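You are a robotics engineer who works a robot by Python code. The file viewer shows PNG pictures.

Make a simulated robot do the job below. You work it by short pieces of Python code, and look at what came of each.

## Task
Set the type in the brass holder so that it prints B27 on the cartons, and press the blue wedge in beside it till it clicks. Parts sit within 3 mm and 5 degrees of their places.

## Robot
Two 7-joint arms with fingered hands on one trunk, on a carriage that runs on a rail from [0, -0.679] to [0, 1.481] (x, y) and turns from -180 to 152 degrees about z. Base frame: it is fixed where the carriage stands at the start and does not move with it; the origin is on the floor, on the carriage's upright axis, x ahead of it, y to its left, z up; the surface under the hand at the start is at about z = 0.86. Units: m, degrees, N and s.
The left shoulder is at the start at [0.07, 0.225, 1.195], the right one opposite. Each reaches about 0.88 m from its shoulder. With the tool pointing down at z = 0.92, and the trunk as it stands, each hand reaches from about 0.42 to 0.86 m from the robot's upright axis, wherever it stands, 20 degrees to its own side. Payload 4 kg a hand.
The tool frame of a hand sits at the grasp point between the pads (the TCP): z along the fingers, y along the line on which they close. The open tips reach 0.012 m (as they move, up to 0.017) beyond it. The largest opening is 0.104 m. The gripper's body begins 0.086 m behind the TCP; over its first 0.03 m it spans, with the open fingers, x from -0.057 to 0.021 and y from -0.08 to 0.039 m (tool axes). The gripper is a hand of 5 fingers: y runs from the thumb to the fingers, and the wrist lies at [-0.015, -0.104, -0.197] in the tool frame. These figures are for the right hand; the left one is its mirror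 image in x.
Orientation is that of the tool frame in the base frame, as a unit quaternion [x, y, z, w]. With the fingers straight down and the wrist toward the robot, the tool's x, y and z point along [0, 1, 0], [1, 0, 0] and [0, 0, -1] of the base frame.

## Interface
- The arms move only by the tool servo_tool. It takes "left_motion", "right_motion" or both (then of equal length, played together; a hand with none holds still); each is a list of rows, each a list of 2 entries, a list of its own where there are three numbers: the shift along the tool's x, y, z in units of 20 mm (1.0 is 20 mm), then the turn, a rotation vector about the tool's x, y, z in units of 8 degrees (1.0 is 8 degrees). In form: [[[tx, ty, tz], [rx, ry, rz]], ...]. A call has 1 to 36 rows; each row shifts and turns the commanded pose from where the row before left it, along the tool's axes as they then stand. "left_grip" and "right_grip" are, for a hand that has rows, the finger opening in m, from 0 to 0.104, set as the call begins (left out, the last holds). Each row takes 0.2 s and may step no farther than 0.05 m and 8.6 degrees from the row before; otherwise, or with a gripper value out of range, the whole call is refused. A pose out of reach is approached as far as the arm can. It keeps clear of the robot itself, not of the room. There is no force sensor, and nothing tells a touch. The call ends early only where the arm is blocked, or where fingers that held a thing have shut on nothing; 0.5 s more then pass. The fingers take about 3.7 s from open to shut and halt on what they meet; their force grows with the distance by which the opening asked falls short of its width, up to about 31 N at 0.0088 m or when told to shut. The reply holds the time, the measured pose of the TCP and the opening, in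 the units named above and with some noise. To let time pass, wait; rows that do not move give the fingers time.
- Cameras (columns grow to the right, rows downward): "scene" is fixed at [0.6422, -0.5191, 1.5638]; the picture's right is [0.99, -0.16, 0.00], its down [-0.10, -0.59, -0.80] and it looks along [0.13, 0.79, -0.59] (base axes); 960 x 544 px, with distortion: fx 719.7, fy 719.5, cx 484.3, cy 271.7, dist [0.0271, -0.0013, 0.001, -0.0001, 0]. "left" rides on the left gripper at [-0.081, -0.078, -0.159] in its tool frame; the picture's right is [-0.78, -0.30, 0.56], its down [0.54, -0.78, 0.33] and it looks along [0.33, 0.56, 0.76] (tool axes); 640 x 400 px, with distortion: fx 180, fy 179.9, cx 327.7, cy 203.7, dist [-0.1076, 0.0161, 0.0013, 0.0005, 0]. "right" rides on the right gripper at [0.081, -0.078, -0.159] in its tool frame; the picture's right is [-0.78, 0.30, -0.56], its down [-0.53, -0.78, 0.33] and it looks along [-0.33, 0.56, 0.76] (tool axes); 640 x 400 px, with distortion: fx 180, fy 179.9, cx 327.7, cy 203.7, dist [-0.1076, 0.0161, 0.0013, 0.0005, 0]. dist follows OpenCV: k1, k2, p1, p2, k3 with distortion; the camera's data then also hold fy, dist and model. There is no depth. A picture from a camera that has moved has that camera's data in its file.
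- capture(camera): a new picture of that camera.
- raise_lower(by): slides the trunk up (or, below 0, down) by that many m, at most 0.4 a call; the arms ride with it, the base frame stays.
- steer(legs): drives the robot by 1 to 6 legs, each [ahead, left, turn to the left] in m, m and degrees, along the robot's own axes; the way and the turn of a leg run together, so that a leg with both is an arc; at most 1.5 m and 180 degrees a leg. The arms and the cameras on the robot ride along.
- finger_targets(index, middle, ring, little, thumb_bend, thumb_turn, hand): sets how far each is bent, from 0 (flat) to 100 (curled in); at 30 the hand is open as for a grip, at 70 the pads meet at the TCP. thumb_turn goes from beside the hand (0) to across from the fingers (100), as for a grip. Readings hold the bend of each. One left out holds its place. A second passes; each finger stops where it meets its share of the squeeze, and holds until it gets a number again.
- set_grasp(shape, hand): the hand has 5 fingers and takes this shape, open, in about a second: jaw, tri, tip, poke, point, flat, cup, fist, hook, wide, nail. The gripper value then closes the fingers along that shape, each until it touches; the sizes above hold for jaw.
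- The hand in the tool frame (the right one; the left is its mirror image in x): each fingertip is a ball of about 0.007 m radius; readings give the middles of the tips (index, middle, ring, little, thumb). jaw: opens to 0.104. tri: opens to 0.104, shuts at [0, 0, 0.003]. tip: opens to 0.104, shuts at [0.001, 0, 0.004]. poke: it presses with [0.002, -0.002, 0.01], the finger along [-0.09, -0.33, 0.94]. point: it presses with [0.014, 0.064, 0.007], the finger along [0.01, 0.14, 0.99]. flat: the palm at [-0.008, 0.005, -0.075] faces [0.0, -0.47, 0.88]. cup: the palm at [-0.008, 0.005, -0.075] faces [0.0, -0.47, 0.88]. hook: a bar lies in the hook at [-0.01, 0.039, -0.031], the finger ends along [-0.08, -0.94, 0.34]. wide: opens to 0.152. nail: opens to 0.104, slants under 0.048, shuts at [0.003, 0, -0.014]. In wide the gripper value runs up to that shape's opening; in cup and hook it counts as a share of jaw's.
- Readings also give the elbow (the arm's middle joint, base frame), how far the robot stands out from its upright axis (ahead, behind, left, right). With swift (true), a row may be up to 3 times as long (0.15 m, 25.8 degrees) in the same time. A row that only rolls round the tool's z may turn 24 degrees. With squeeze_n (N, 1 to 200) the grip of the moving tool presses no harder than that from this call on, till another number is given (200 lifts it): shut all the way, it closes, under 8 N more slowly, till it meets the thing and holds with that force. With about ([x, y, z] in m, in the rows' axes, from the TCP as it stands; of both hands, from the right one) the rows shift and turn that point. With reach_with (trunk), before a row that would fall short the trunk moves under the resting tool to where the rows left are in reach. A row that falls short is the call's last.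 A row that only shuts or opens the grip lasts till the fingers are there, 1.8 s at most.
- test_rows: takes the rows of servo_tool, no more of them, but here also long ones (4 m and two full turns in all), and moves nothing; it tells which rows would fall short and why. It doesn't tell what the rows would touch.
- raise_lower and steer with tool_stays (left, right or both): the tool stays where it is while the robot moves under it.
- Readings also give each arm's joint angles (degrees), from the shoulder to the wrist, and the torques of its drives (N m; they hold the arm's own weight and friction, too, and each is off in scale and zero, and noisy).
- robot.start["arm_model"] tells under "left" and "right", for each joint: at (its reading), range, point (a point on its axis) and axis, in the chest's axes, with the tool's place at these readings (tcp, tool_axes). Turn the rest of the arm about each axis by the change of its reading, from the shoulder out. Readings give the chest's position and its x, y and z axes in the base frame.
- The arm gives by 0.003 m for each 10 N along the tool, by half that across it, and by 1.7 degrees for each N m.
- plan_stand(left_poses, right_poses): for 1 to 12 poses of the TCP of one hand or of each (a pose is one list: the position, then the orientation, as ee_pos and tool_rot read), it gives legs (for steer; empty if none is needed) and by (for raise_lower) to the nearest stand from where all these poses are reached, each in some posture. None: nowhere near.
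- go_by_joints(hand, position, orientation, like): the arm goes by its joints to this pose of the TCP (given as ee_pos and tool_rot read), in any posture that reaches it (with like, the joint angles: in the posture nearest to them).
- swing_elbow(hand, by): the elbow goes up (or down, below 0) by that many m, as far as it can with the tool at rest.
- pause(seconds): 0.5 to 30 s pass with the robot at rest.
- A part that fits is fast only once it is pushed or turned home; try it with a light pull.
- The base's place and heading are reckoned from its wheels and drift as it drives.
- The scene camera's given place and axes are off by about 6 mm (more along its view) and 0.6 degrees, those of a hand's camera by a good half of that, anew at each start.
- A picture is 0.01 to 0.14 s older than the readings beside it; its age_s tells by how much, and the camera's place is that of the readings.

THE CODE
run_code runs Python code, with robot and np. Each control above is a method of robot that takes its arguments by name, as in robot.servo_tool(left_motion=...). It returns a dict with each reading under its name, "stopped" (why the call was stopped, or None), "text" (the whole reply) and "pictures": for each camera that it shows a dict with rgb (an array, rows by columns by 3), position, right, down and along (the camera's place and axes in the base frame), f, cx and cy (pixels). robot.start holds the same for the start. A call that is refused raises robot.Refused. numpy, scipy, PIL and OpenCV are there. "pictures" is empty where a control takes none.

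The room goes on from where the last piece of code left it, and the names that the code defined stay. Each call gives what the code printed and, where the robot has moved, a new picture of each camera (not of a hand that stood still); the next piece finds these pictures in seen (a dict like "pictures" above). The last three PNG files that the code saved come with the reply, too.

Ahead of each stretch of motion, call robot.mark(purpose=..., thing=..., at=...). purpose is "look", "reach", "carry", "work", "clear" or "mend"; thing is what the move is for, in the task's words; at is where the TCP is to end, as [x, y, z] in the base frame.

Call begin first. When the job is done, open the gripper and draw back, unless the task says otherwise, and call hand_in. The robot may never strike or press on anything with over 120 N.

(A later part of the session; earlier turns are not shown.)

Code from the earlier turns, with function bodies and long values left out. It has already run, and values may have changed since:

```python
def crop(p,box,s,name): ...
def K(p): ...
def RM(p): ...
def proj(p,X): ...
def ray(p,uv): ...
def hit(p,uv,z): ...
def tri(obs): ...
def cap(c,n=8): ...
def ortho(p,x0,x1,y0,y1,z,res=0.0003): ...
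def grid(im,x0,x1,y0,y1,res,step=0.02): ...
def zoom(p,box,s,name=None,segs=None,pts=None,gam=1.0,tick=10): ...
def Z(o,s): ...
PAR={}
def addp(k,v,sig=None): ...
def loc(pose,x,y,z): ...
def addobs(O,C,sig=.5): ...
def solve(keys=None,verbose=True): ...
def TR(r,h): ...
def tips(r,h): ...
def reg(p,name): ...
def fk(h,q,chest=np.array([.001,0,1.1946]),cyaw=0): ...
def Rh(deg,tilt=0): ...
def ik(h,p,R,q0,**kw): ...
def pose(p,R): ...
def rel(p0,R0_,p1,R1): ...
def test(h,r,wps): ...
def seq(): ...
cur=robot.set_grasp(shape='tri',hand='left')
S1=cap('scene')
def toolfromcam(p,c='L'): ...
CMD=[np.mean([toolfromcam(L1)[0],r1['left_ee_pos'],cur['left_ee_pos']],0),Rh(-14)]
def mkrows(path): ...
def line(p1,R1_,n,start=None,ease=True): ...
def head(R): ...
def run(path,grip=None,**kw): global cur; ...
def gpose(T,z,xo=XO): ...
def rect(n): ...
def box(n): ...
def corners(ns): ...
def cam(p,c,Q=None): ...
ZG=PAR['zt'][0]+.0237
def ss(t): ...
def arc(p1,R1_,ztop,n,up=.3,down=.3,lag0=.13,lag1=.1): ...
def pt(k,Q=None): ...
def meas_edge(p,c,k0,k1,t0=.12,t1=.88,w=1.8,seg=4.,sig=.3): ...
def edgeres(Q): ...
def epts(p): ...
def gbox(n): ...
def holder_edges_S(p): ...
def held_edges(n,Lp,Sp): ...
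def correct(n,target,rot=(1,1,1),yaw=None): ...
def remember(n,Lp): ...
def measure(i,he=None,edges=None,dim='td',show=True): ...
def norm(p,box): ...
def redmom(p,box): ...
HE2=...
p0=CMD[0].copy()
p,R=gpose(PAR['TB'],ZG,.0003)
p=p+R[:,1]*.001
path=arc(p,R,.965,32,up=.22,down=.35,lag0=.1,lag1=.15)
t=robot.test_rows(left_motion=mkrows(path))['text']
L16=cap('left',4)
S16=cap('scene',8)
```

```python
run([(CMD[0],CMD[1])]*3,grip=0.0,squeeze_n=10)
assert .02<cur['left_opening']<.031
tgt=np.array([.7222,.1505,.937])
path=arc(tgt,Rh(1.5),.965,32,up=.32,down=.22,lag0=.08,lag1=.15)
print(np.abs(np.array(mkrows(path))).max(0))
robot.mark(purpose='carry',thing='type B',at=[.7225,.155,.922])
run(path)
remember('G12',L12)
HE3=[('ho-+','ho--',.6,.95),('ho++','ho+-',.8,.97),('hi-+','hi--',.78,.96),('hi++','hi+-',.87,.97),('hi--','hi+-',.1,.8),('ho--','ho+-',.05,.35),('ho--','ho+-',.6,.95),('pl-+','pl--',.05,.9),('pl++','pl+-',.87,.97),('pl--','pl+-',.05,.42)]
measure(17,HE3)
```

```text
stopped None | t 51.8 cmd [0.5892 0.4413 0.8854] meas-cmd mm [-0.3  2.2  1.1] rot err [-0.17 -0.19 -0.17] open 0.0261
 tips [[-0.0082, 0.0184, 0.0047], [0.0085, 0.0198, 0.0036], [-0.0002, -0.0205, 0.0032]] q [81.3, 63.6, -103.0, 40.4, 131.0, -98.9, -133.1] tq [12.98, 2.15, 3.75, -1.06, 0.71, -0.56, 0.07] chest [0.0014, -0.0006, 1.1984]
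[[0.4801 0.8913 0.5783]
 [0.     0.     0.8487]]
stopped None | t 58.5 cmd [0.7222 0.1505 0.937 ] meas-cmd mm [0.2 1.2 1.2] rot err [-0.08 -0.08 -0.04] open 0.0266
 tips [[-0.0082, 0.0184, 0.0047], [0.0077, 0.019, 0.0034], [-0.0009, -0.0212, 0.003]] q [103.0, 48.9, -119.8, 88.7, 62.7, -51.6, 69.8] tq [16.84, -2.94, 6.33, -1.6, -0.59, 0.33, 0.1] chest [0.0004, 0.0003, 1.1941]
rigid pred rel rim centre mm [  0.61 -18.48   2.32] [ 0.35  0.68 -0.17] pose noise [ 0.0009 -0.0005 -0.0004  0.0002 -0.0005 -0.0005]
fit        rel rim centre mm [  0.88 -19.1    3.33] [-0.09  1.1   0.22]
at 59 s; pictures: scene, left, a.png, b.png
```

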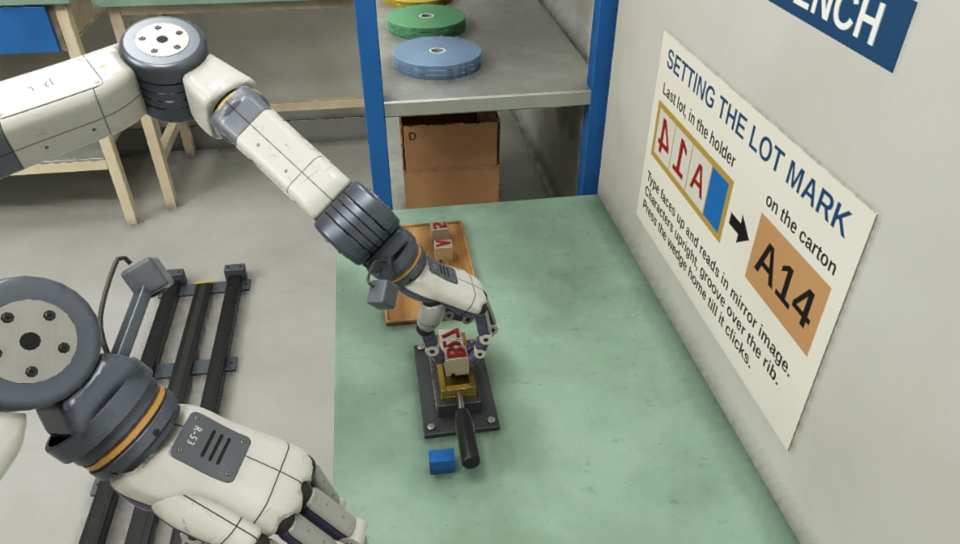

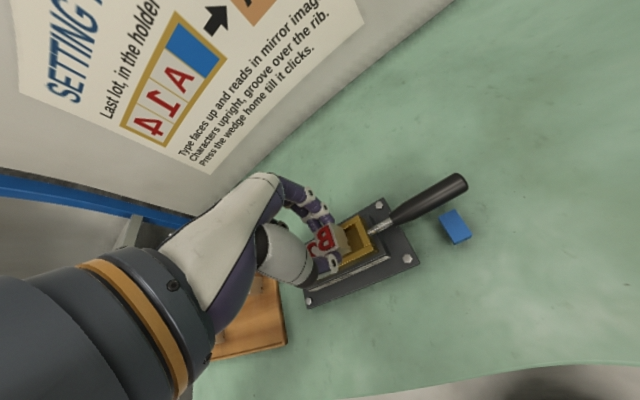

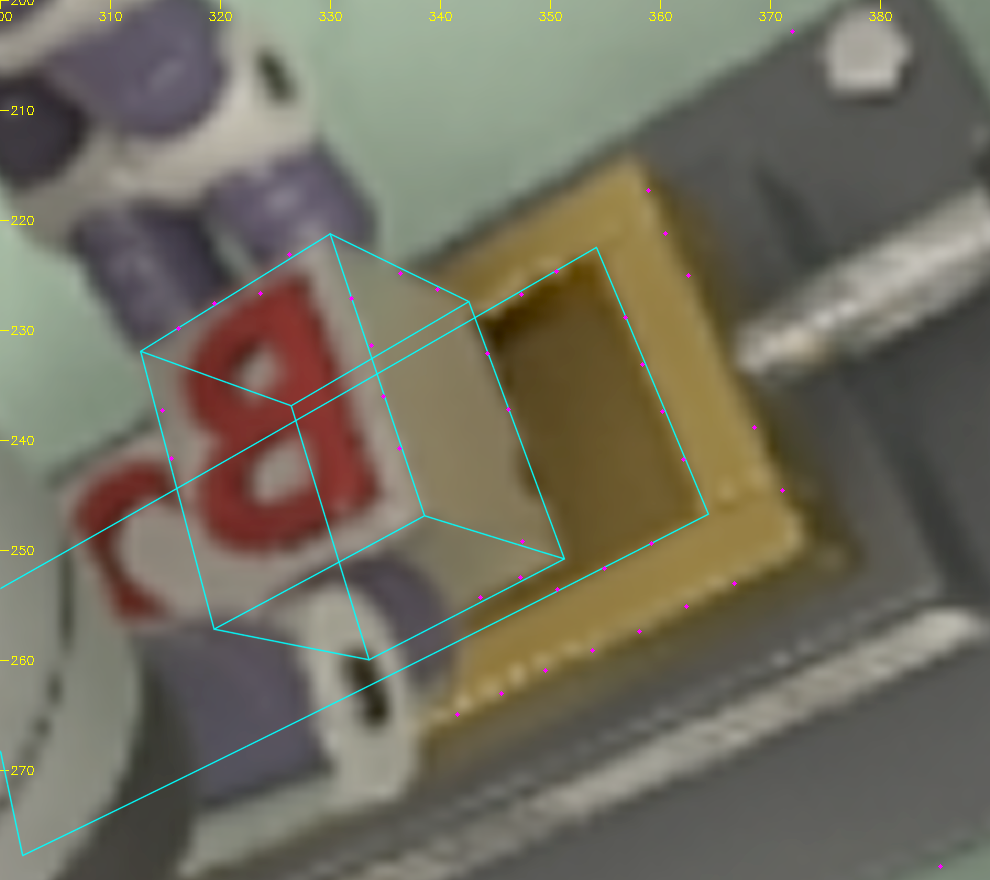

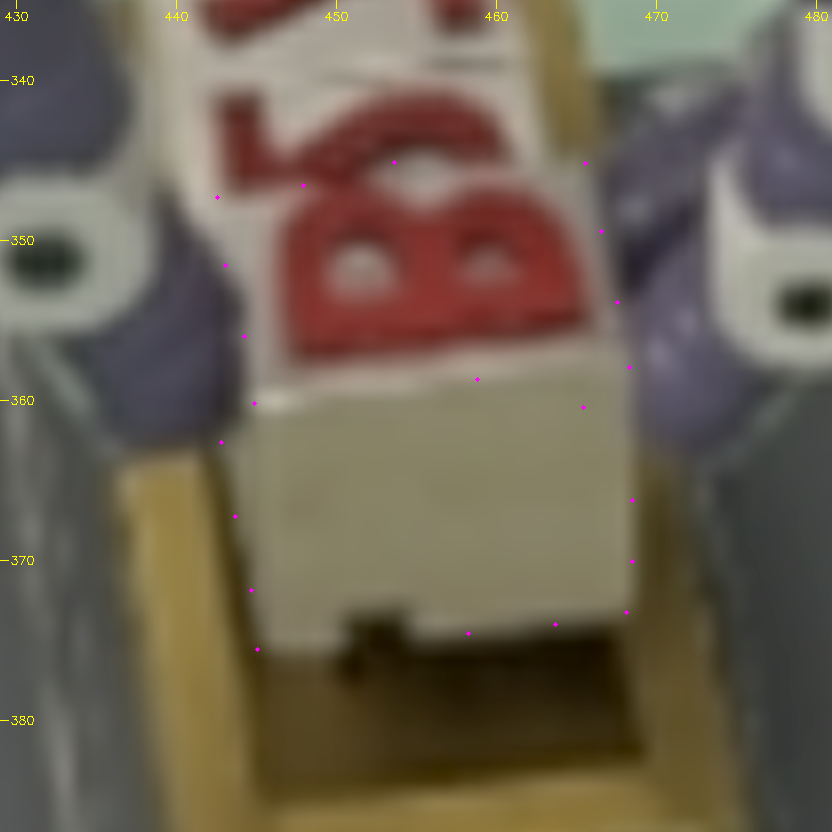

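```python
remember('G17',L17);print(redmom(L17,(316,222,337,253)))
p0=CMD[0].copy();R=CMD[1]
run([(p0+np.array(d)/1000,R) for d in ([-.3,0,-.8],[-.45,0,-1.8],[-.45,0,-2.8],[-.45,0,-4],[-.45,0,-5.3],[-.45,0,-6.3])])
measure(18,HE3); print(redmom(L18,(316,222,337,253)))
```

```text
[284.52 324.92 238.33  84.87]
stopped None | t 60.1 cmd [0.7218 0.1505 0.9307] meas-cmd mm [-1.1  1.4  1. ] rot err [-0.08 -0.08 -0.04] open 0.0256
 tips [[-0.0082, 0.0184, 0.0047], [0.0077, 0.019, 0.0034], [0.0, -0.0207, 0.0032]] q [103.6, 48.5, -121.7, 88.8, 62.5, -50.3, 71.0] tq [16.71, -2.86, 6.46, -1.51, -0.59, 0.34, 0.1] chest [0.0003, -0.0009, 1.1949]
rigid pred rel rim centre mm [  0.16 -18.59  -4.32] [-0.07  1.12  0.26] pose noise [ 0.001  -0.0006 -0.0008 -0.0006 -0.0006 -0.0008]
fit        rel rim centre mm [  0.41 -18.25  -4.12] [-0.57 -0.43 -0.24]
[278.72 324.83 238.95  84.15]
at 60 s; pictures: scene, left, a.png, b.png
```

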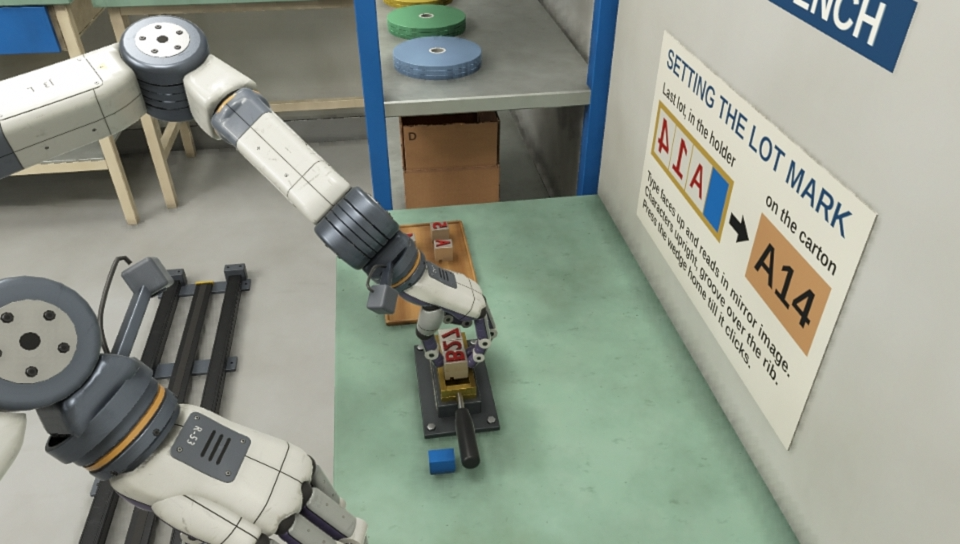

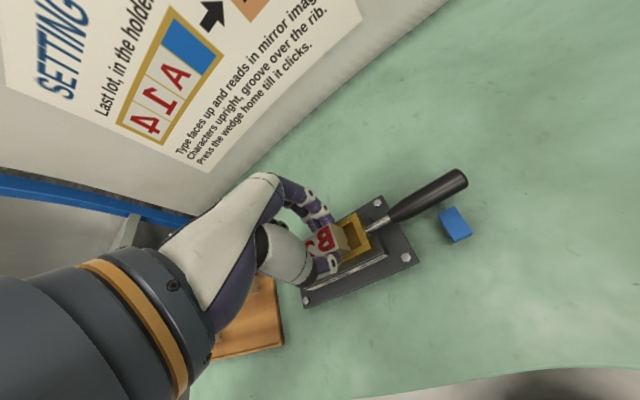

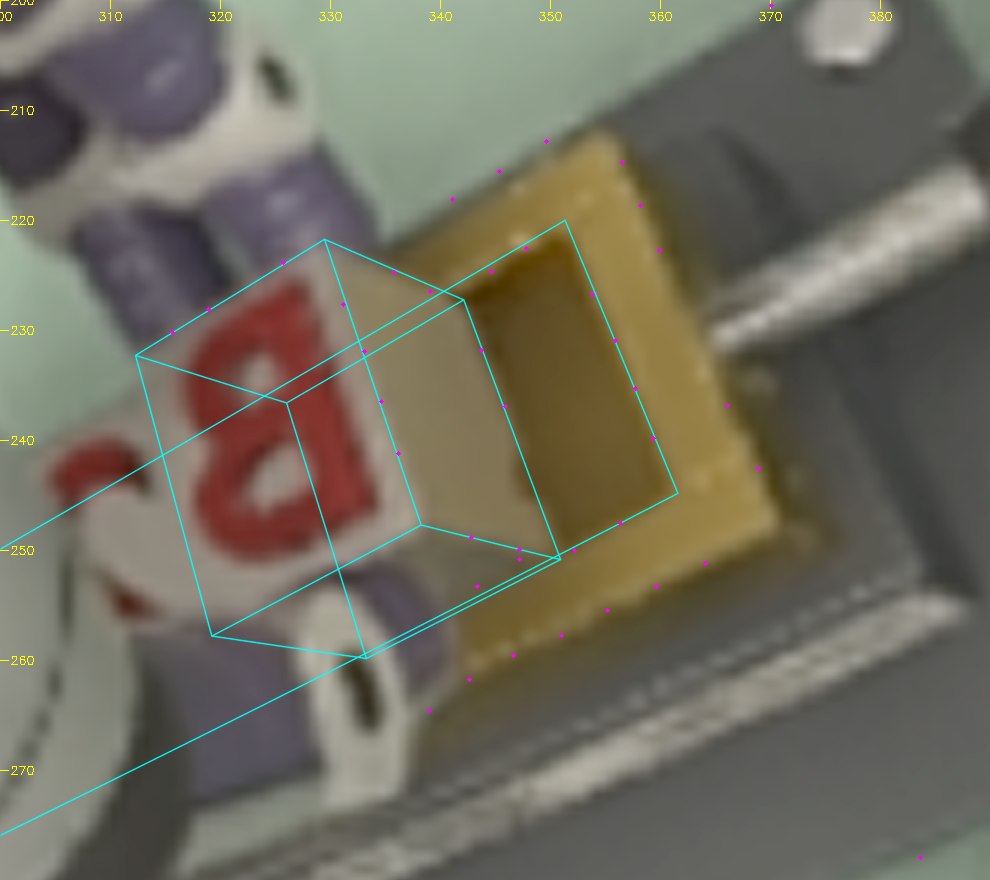

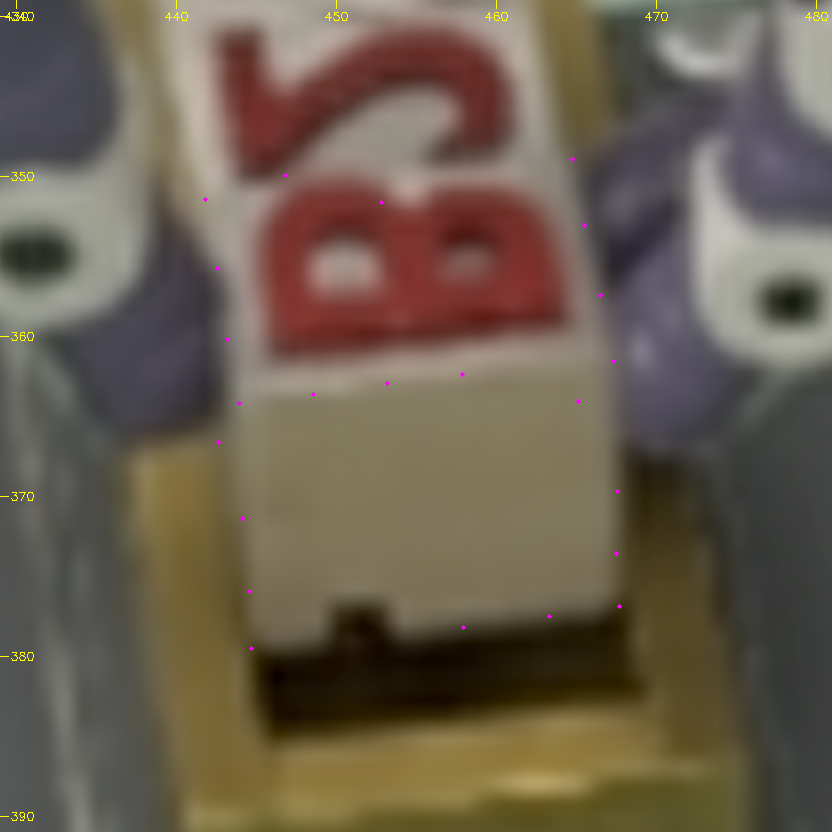

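```python
remember('G18',L18)
p0=CMD[0].copy();R=CMD[1]
run([(p0+np.array(d)/1000,R) for d in ([.1,0,-1.5],[.2,0,-3.5],[.3,0.2,-5.5],[.3,1.2,-6.4],[.3,2.6,-6.6],[.3,3.9,-6.8],[.3,4.7,-7],[.3,4.7,-7.2])])
measure(19,HE3); print(redmom(L19,(316,222,337,253)))
zoom(cam(L19,'L'),(430,195,485,250),16,'c.png',pts=corners(['w','wb']),gam=.8);
```

```text
stopped None | t 61.8 cmd [0.722  0.1552 0.9235] meas-cmd mm [-1.   2.6  0.3] rot err [-0.08 -0.08 -0.2 ] open 0.0257
 tips [[-0.0082, 0.0184, 0.0047], [0.0087, 0.0188, 0.0025], [0.0, -0.0207, 0.0032]] q [102.8, 49.0, -121.8, 88.6, 61.9, -49.6, 70.9] tq [17.01, -1.37, 6.08, -1.62, -0.64, 0.07, 0.0] chest [0.0002, -0.0011, 1.1949]
rigid pred rel rim centre mm [  0.6  -13.93 -10.34] [-0.61 -0.4  -0.3 ] pose noise [ 0.0013 -0.0002 -0.0015  0.0001 -0.0007 -0.0008]
fit        rel rim centre mm [  0.51 -14.   -10.35] [-0.37 -0.5   0.06]
[276.8  324.83 238.71  83.6 ]
at 62 s; pictures: scene, left, a.png, b.png, c.png
```

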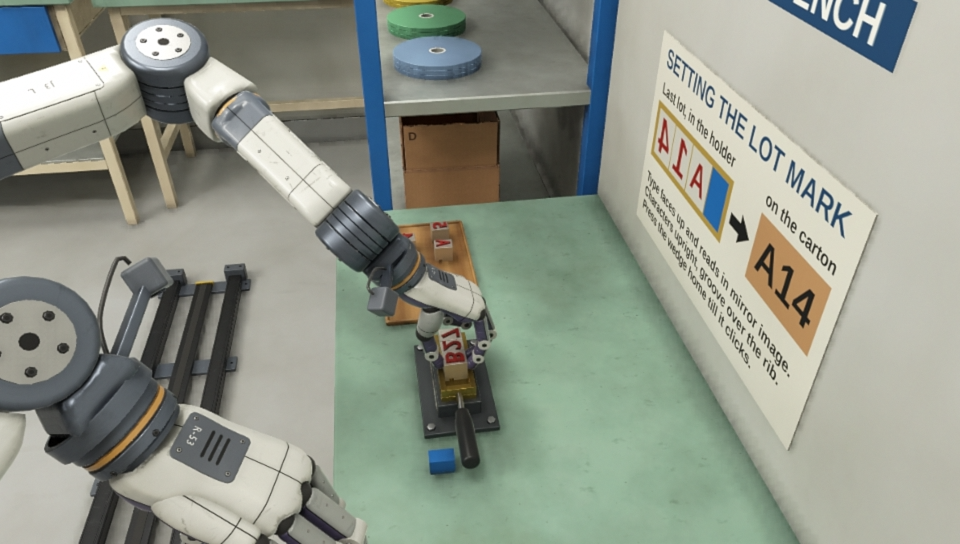

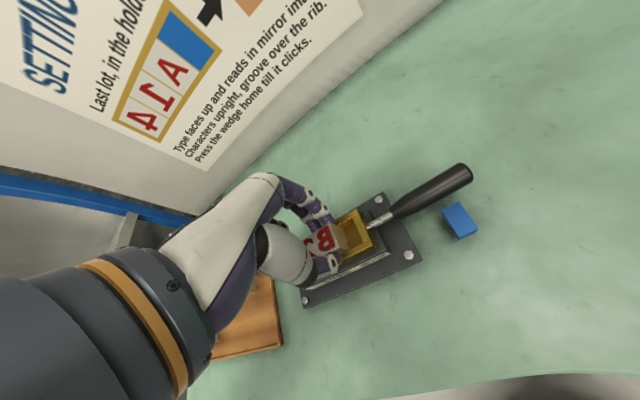

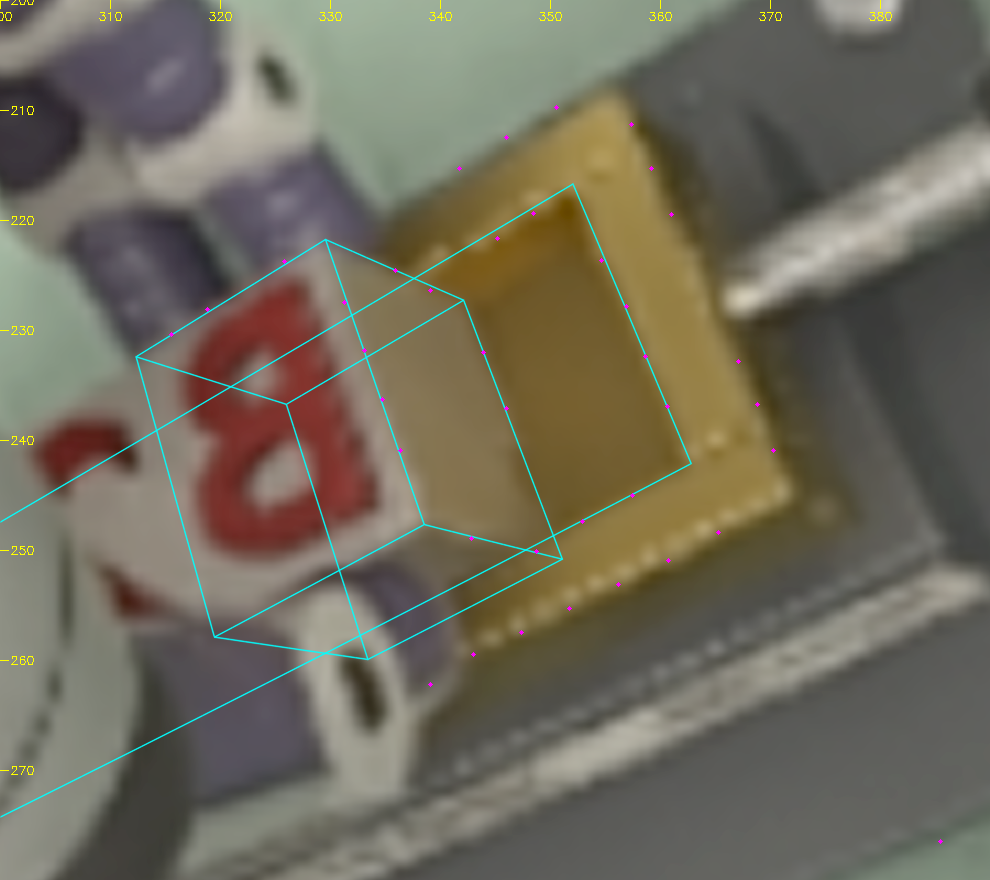

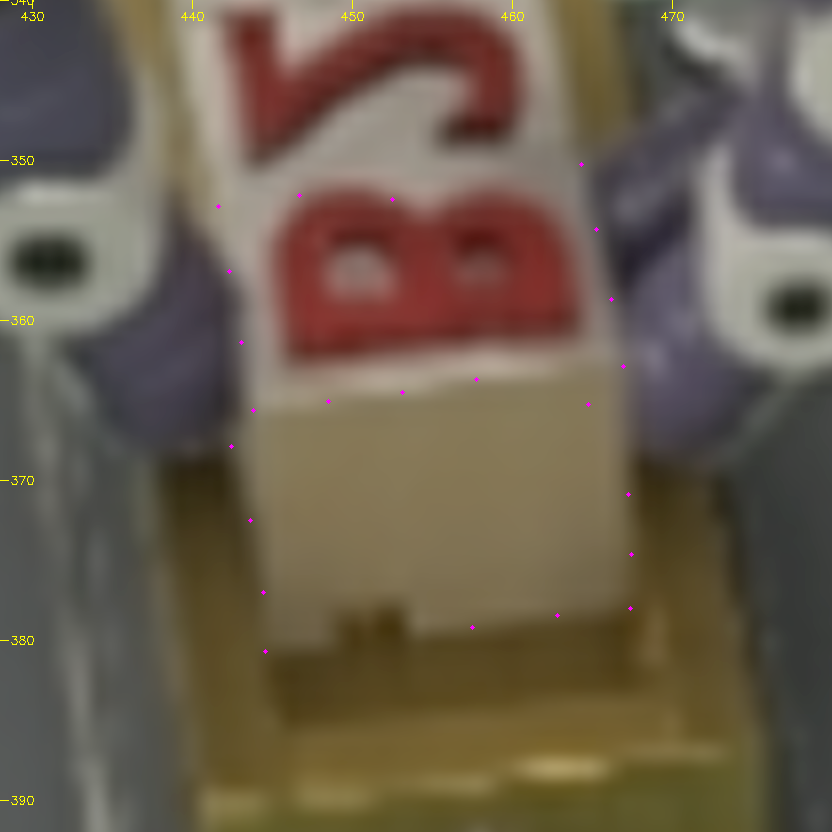

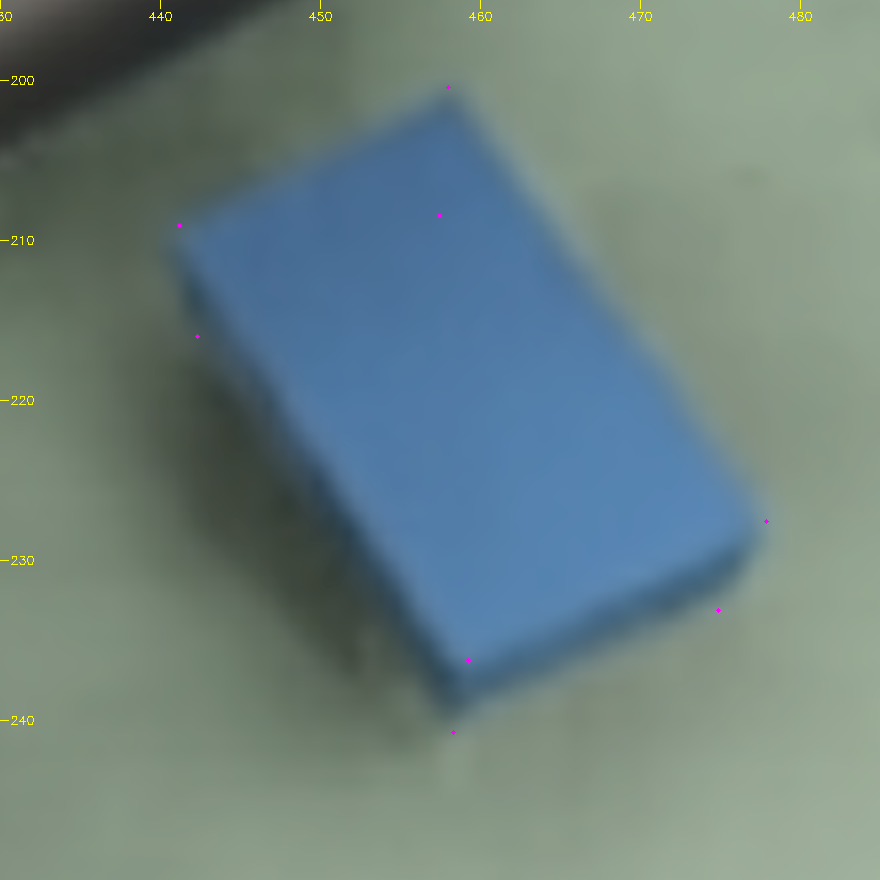

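```python
robot.mark(purpose='clear',thing='type B',at=(CMD[0]+[0,0,.03]).tolist())
run([(CMD[0]+[0,0,-.0003],CMD[1])],grip=.046)
p=np.array([.640,.0365,.922]);R=Rh(-1.5)
path=arc(p,R,.956,17,up=.3,down=.35,lag0=.18,lag1=.08)
print(np.abs(np.array(mkrows(path))).max(0))
t=robot.test_rows(left_motion=mkrows(path+[(p+[0,0,-.03],R),(p+[-.04,0,-.03],R)]))['text'];print(t)
assert 'every row is in reach' in t
robot.mark(purpose='reach',thing='blue wedge',at=[.638,.0365,.895])
run(path)
cur=robot.set_grasp(shape='tip',hand='left'); print(cur['left_fingertips'],cur['left_opening'],cur['left_ee_pos'])
L20=cap('left');S20=cap('scene',8)
zoom(cam(L20,'L'),(260,130,380,250),8,'a.png',pts=corners(['w','wb'])+list(tips(cur,'left')),gam=.7);
zoom(cam(S20,'S'),(380,320,510,490),7,'b.png',pts=corners(['w','wb'])+list(tips(cur,'left')));
```

```text
stopped None | t 63.3 cmd [0.722  0.1552 0.9232] meas-cmd mm [0.  1.4 0.6] rot err [-0.08 -0.08 -0.04] open 0.0462
 tips [[-0.0096, 0.0297, 0.004], [0.0093, 0.0301, 0.0042], [-0.0002, -0.0307, 0.0038]] q [102.6, 48.9, -121.8, 88.5, 61.7, -49.6, 71.1] tq [16.63, -2.58, 6.12, -1.41, -0.45, 0.23, 0.05] chest [0.0003, -0.0008, 1.1949]
[[0.6464 0.4487 0.476 ]
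 [0.     0.     0.0409]]
every row is in reach
left fingertips at the last pose, as now bent (base frame): [[0.629, 0.028, 0.889], [0.63, 0.046, 0.889], [0.593, 0.063, 0.949], [0.592, 0.074, 0.955], [0.568, 0.039, 0.89]]
stopped None | t 67.0 cmd [0.64   0.0365 0.922 ] meas-cmd mm [-0.6  2.   2.2] rot err [0.08 0.08 0.37] open 0.0462
 tips [[-0.0096, 0.0297, 0.004], [0.0093, 0.0301, 0.0042], [-0.0002, -0.0307, 0.0038]] q [102.1, 39.5, -119.1, 102.5, 54.4, -61.6, 90.5] tq [16.63, -1.69, 5.91, -1.04, -0.63, 0.07, 0.05] chest [0.0013, 0.0, 1.1949]
[[-0.0006, 0.0572, 0.003], [0.0096, -0.004, -0.0425], [0.0249, -0.0071, -0.0553], [0.0353, -0.0081, -0.0618], [0.0004, -0.0585, 0.002]] 0.0931 [0.6393, 0.0386, 0.9246]
at 68 s; pictures: scene, left, a.png, b.png
```

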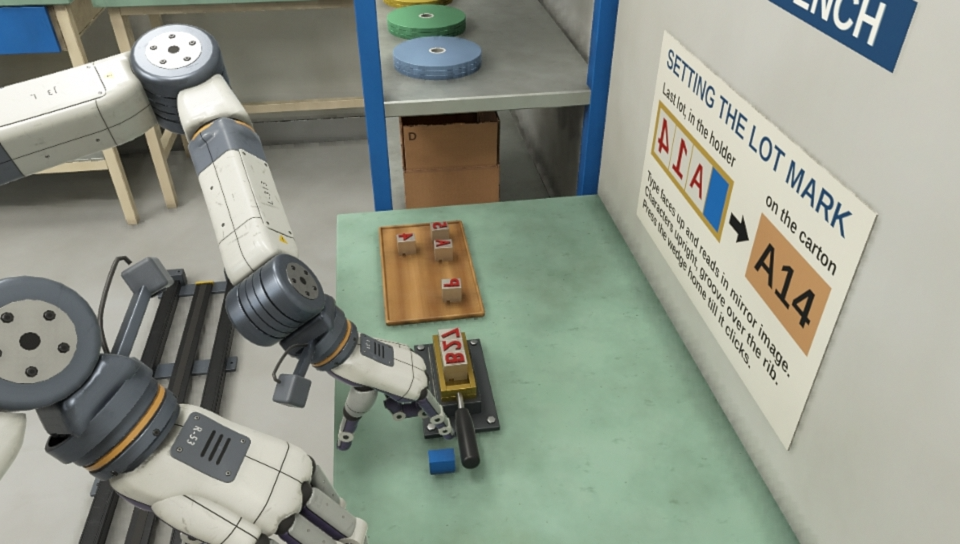

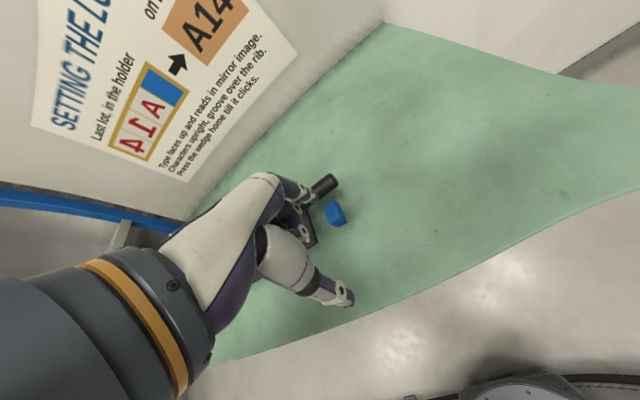

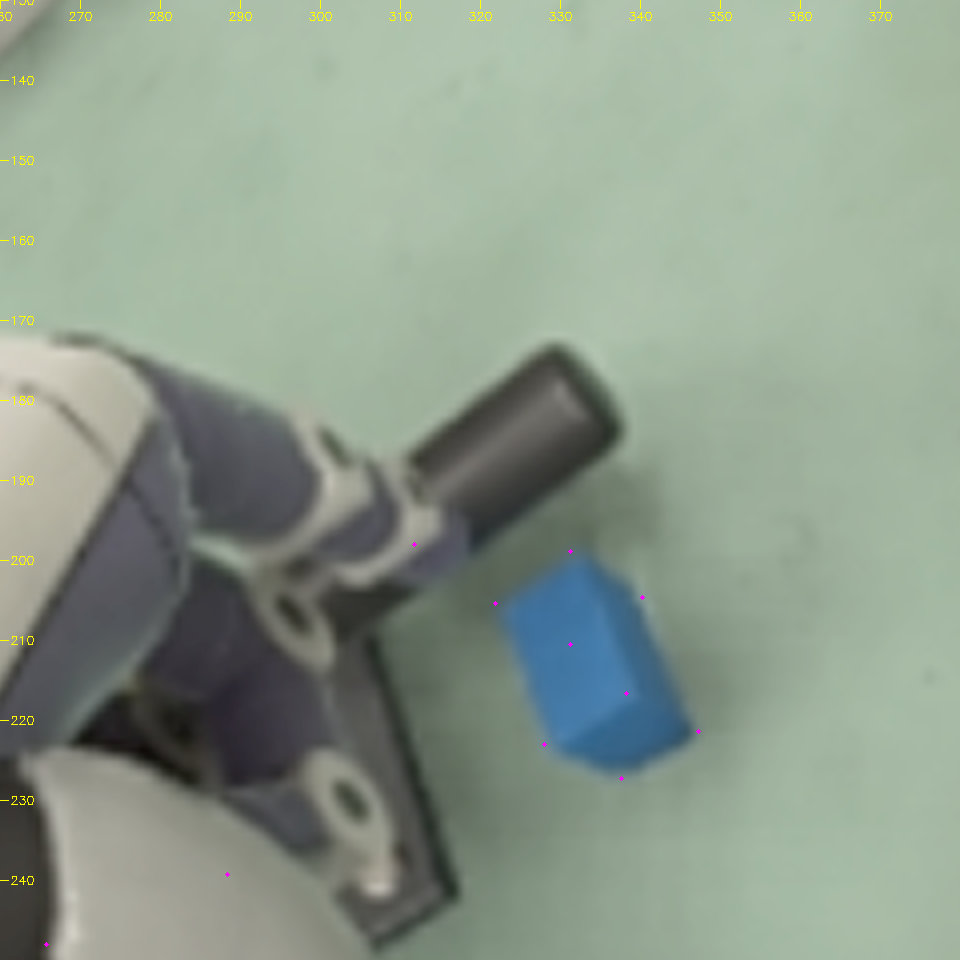

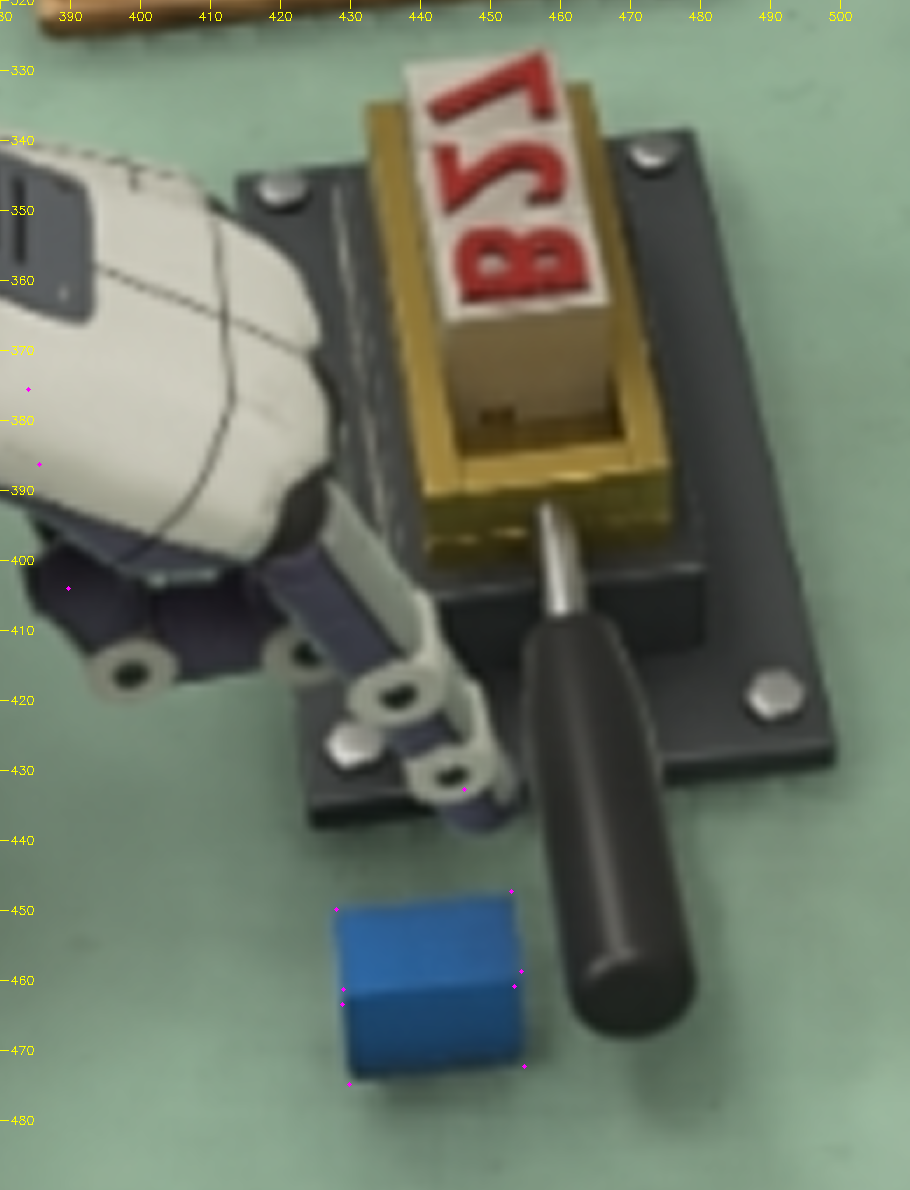

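```python
reg(L20,'L20')
addp('wbd',[.0298,.0165],[.002,.002])
_pt3=pt
def pt(k,Q=None):
    Q=Q or PAR
    if k[:-2]=='wb':
        d=Q['wbd']; return loc(Q['W'],(.5 if k[-2]=='+' else -.5)*d[0],(.5 if k[-1]=='+' else -.5)*d[1],Q['zt'][0])
    return _pt3(k,Q)
top=[('w++','w+-'),('w+-','w--'),('w--','w-+'),('w-+','w++')]
for it in range(2):
    for e in top+[('wb--','wb+-'),('w--','wb--'),('w+-','wb+-')]: meas_edge(S1,'S',*e,w=1.4)
    for e in top+[('wb--','wb+-'),('wb--','wb-+'),('w+-','wb+-'),('w-+','wb-+')]: meas_edge(L20,'L',*e,w=1.5)
    for Lp in (L19,L15,L9):
        for e in top[:2]+[('wb--','wb-+')]+(top[2:] if Lp is not L19 else []): meas_edge(Lp,'L',*e,w=1.5)
    solve(['W','wd','wbd','nL20','nL19','nL15','nL9'],it==1)
Lc,Sc=cam(L20,'L'),cam(S20,'S')
print('tip',tri([(Lc,(313.2,198.1)),(Sc,(448.3,432.8))]),tips(cur,'left')[0])
print('handle end',tri([(Lc,(333.5,178.5)),(Sc,(470.3,461.3))]))
print(toolfromcam(L20)[0]+PAR['nL20'][:3],CMD[0])
zoom(Lc,(300,180,355,235),16,'a.png',pts=epts(L20),segs=box('w'),gam=.8);
zoom(cam(L9,'L'),(485,175,545,235),15,'b.png',pts=epts(L9)+corners(['w','wb']),gam=.8);
```

```text
rms 0.8913872956626571
W [ 0.6893  0.0361 -0.0385] +- [0.0001 0.0001 0.0046] -2.2
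wd [0.0302 0.018  0.0238] +- [0.0001 0.0001 0.0001] 
wbd [0.0283 0.0154] +- [0.0002 0.0004] 
tip (array([0.6986, 0.0375, 0.9192]), [array([-0.6, -0. ]), array([-0.2,  0.7])]) [0.6965 0.0369 0.9215]
handle end (array([0.7198, 0.0079, 0.9012]), [array([-0.4, -0.1]), array([-0.2,  0.5])])
[0.6395 0.0376 0.9234] [0.64   0.0365 0.922 ]
at 68 s; pictures: a.png, b.png
```

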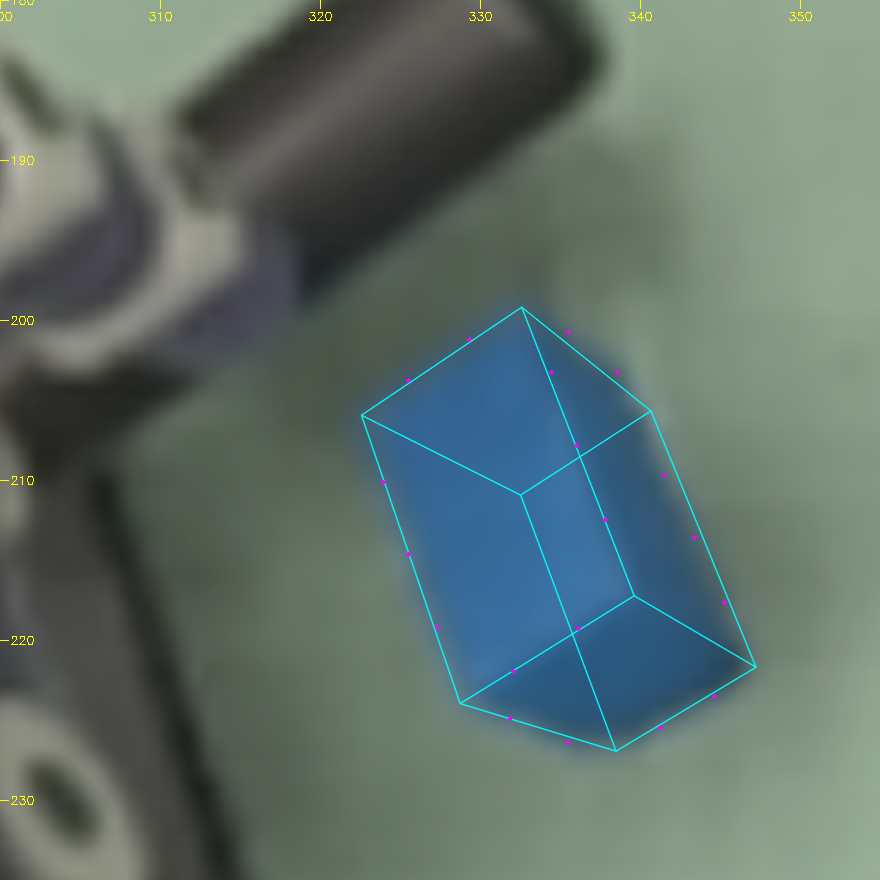

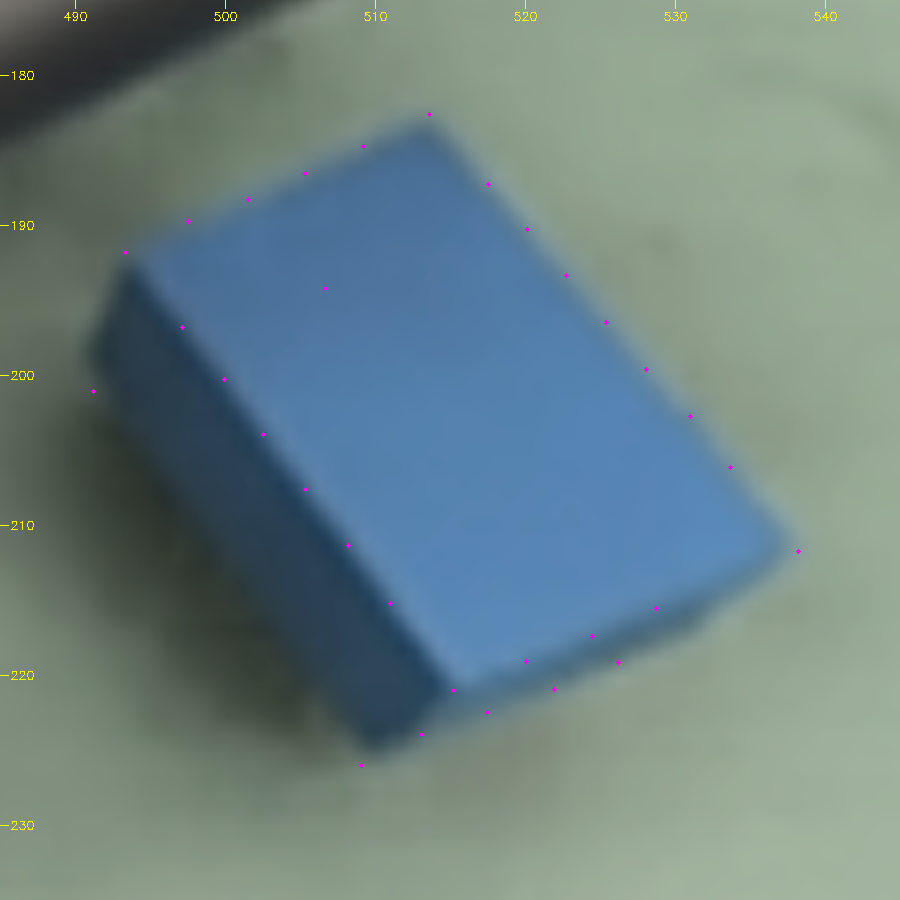

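```python
R=CMD[1]; pd=CMD[0]+[.0017,-.0018,-.029]
robot.mark(purpose='reach',thing='blue wedge',at=pd.tolist())
run(line(pd,R,6))
L21=cap('left',4);S21=cap('scene',4)
zoom(cam(L21,'L'),(295,175,355,235),14,'a.png',pts=corners(['w','wb']),gam=.8);
zoom(cam(S21,'S'),(395,420,485,485),12,'b.png',pts=corners(['w','wb']));
```

```text
stopped None | t 69.8 cmd [0.6417 0.0347 0.893 ] meas-cmd mm [0.  2.8 2. ] rot err [0.08 0.08 0.37] open 0.0983
 tips [[0.0003, 0.0595, 0.002], [0.0077, -0.003, -0.047], [0.0004, -0.0585, 0.002]] q [99.0, 38.1, -120.5, 100.5, 51.1, -59.4, 92.9] tq [15.92, -0.71, 5.5, -0.61, -0.53, 0.06, 0.08] chest [0.0009, 0.0001, 1.195]
at 70 s; pictures: scene, left, a.png, b.png
```

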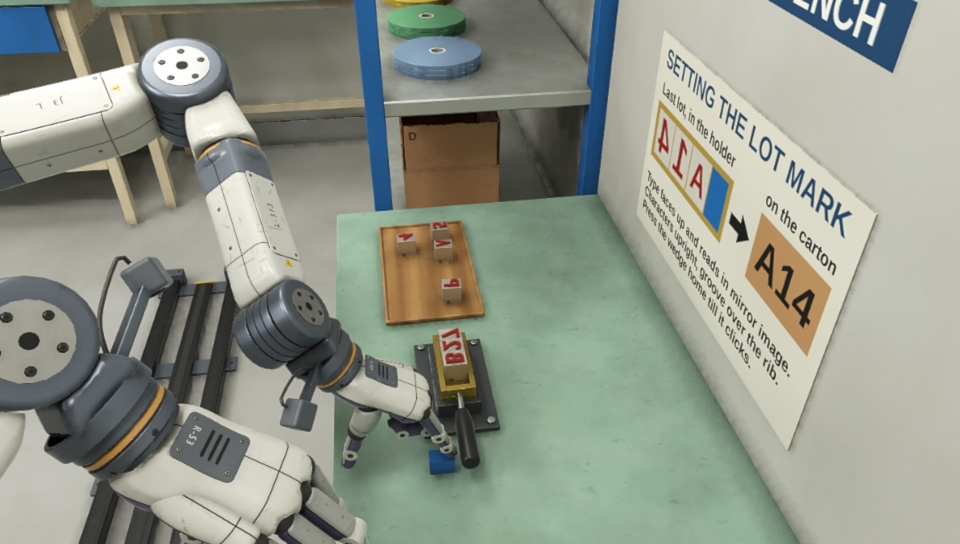

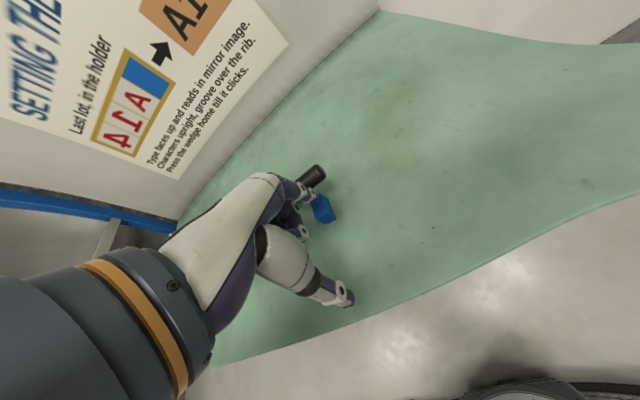

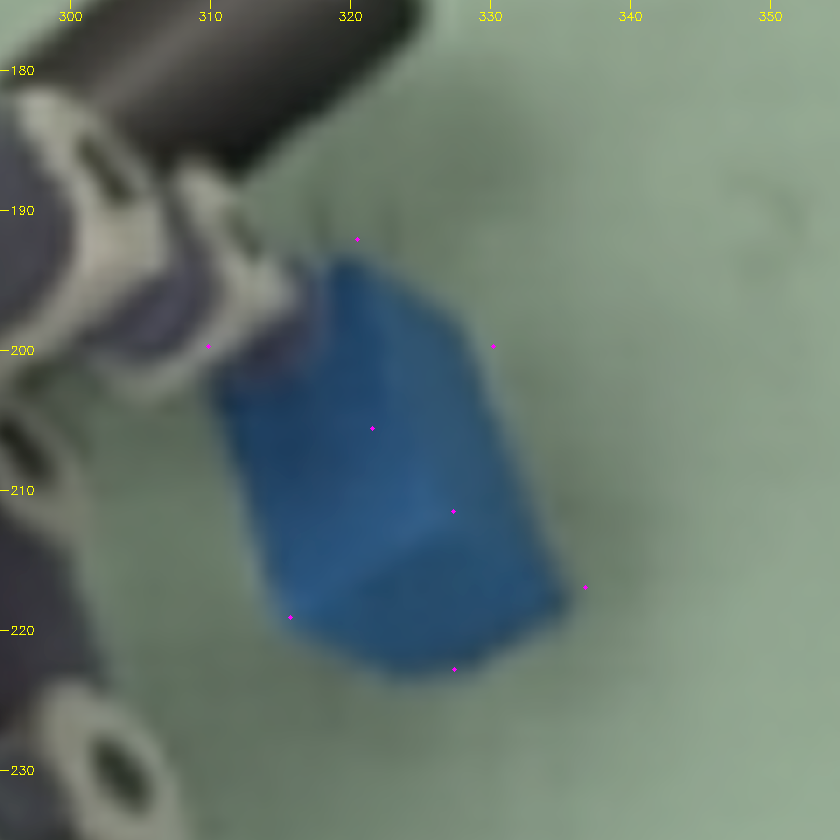

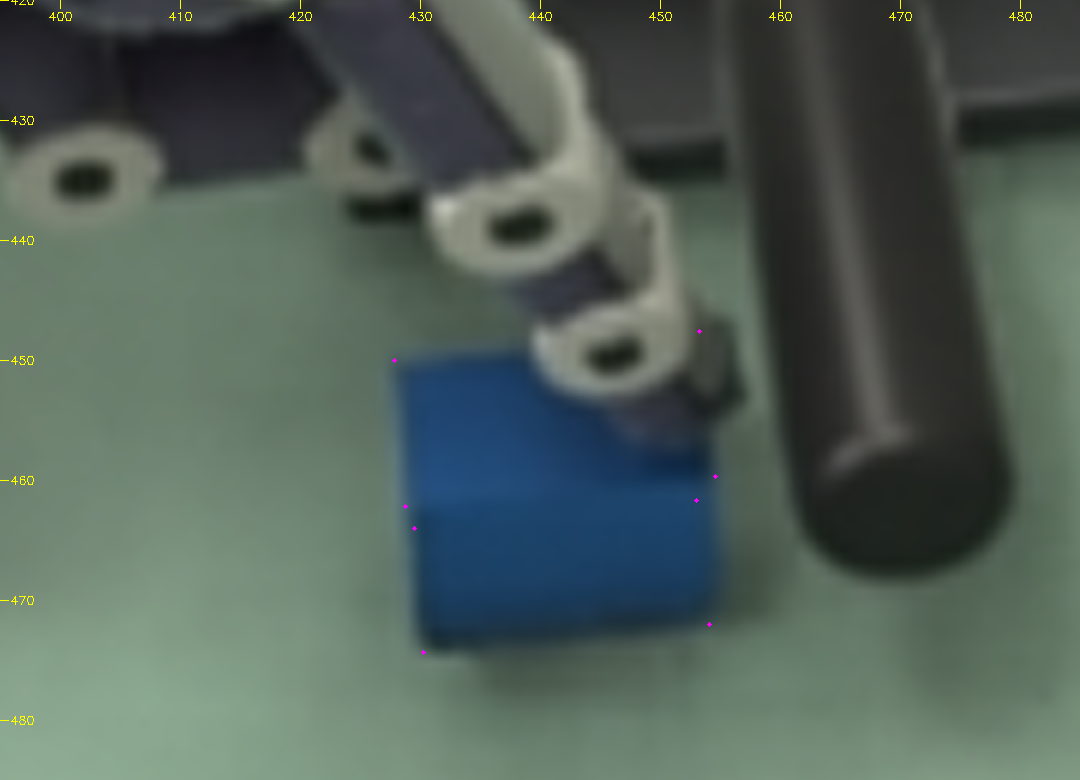

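```python
dv=-np.array([np.cos(-.038),np.sin(-.038),0])
robot.mark(purpose='work',thing='blue wedge (slide it clear of the handle)',at=(pd+dv*.036).tolist())
run(line(pd+dv*.013+[0,0,-.0005],R,4))
L22=cap('left',4);S22=cap('scene',4)
zoom(cam(L22,'L'),(295,175,355,235),14,'a.png',gam=.8);
zoom(cam(S22,'S'),(395,420,485,485),12,'b.png',pts=corners(['w','wb']));
```

```text
stopped None | t 71.1 cmd [0.6287 0.0352 0.8925] meas-cmd mm [-1.4  2.   2.1] rot err [0.08 0.08 0.29] open 0.098
 tips [[-0.0001, 0.0588, 0.0021], [0.0077, -0.003, -0.047], [0.0004, -0.0585, 0.002]] q [99.0, 38.9, -120.4, 103.4, 49.7, -61.0, 94.8] tq [15.34, -0.57, 5.12, -0.21, -0.28, -0.07, 0.06] chest [0.001, 0.0, 1.195]
at 72 s; pictures: scene, left, a.png, b.png
```

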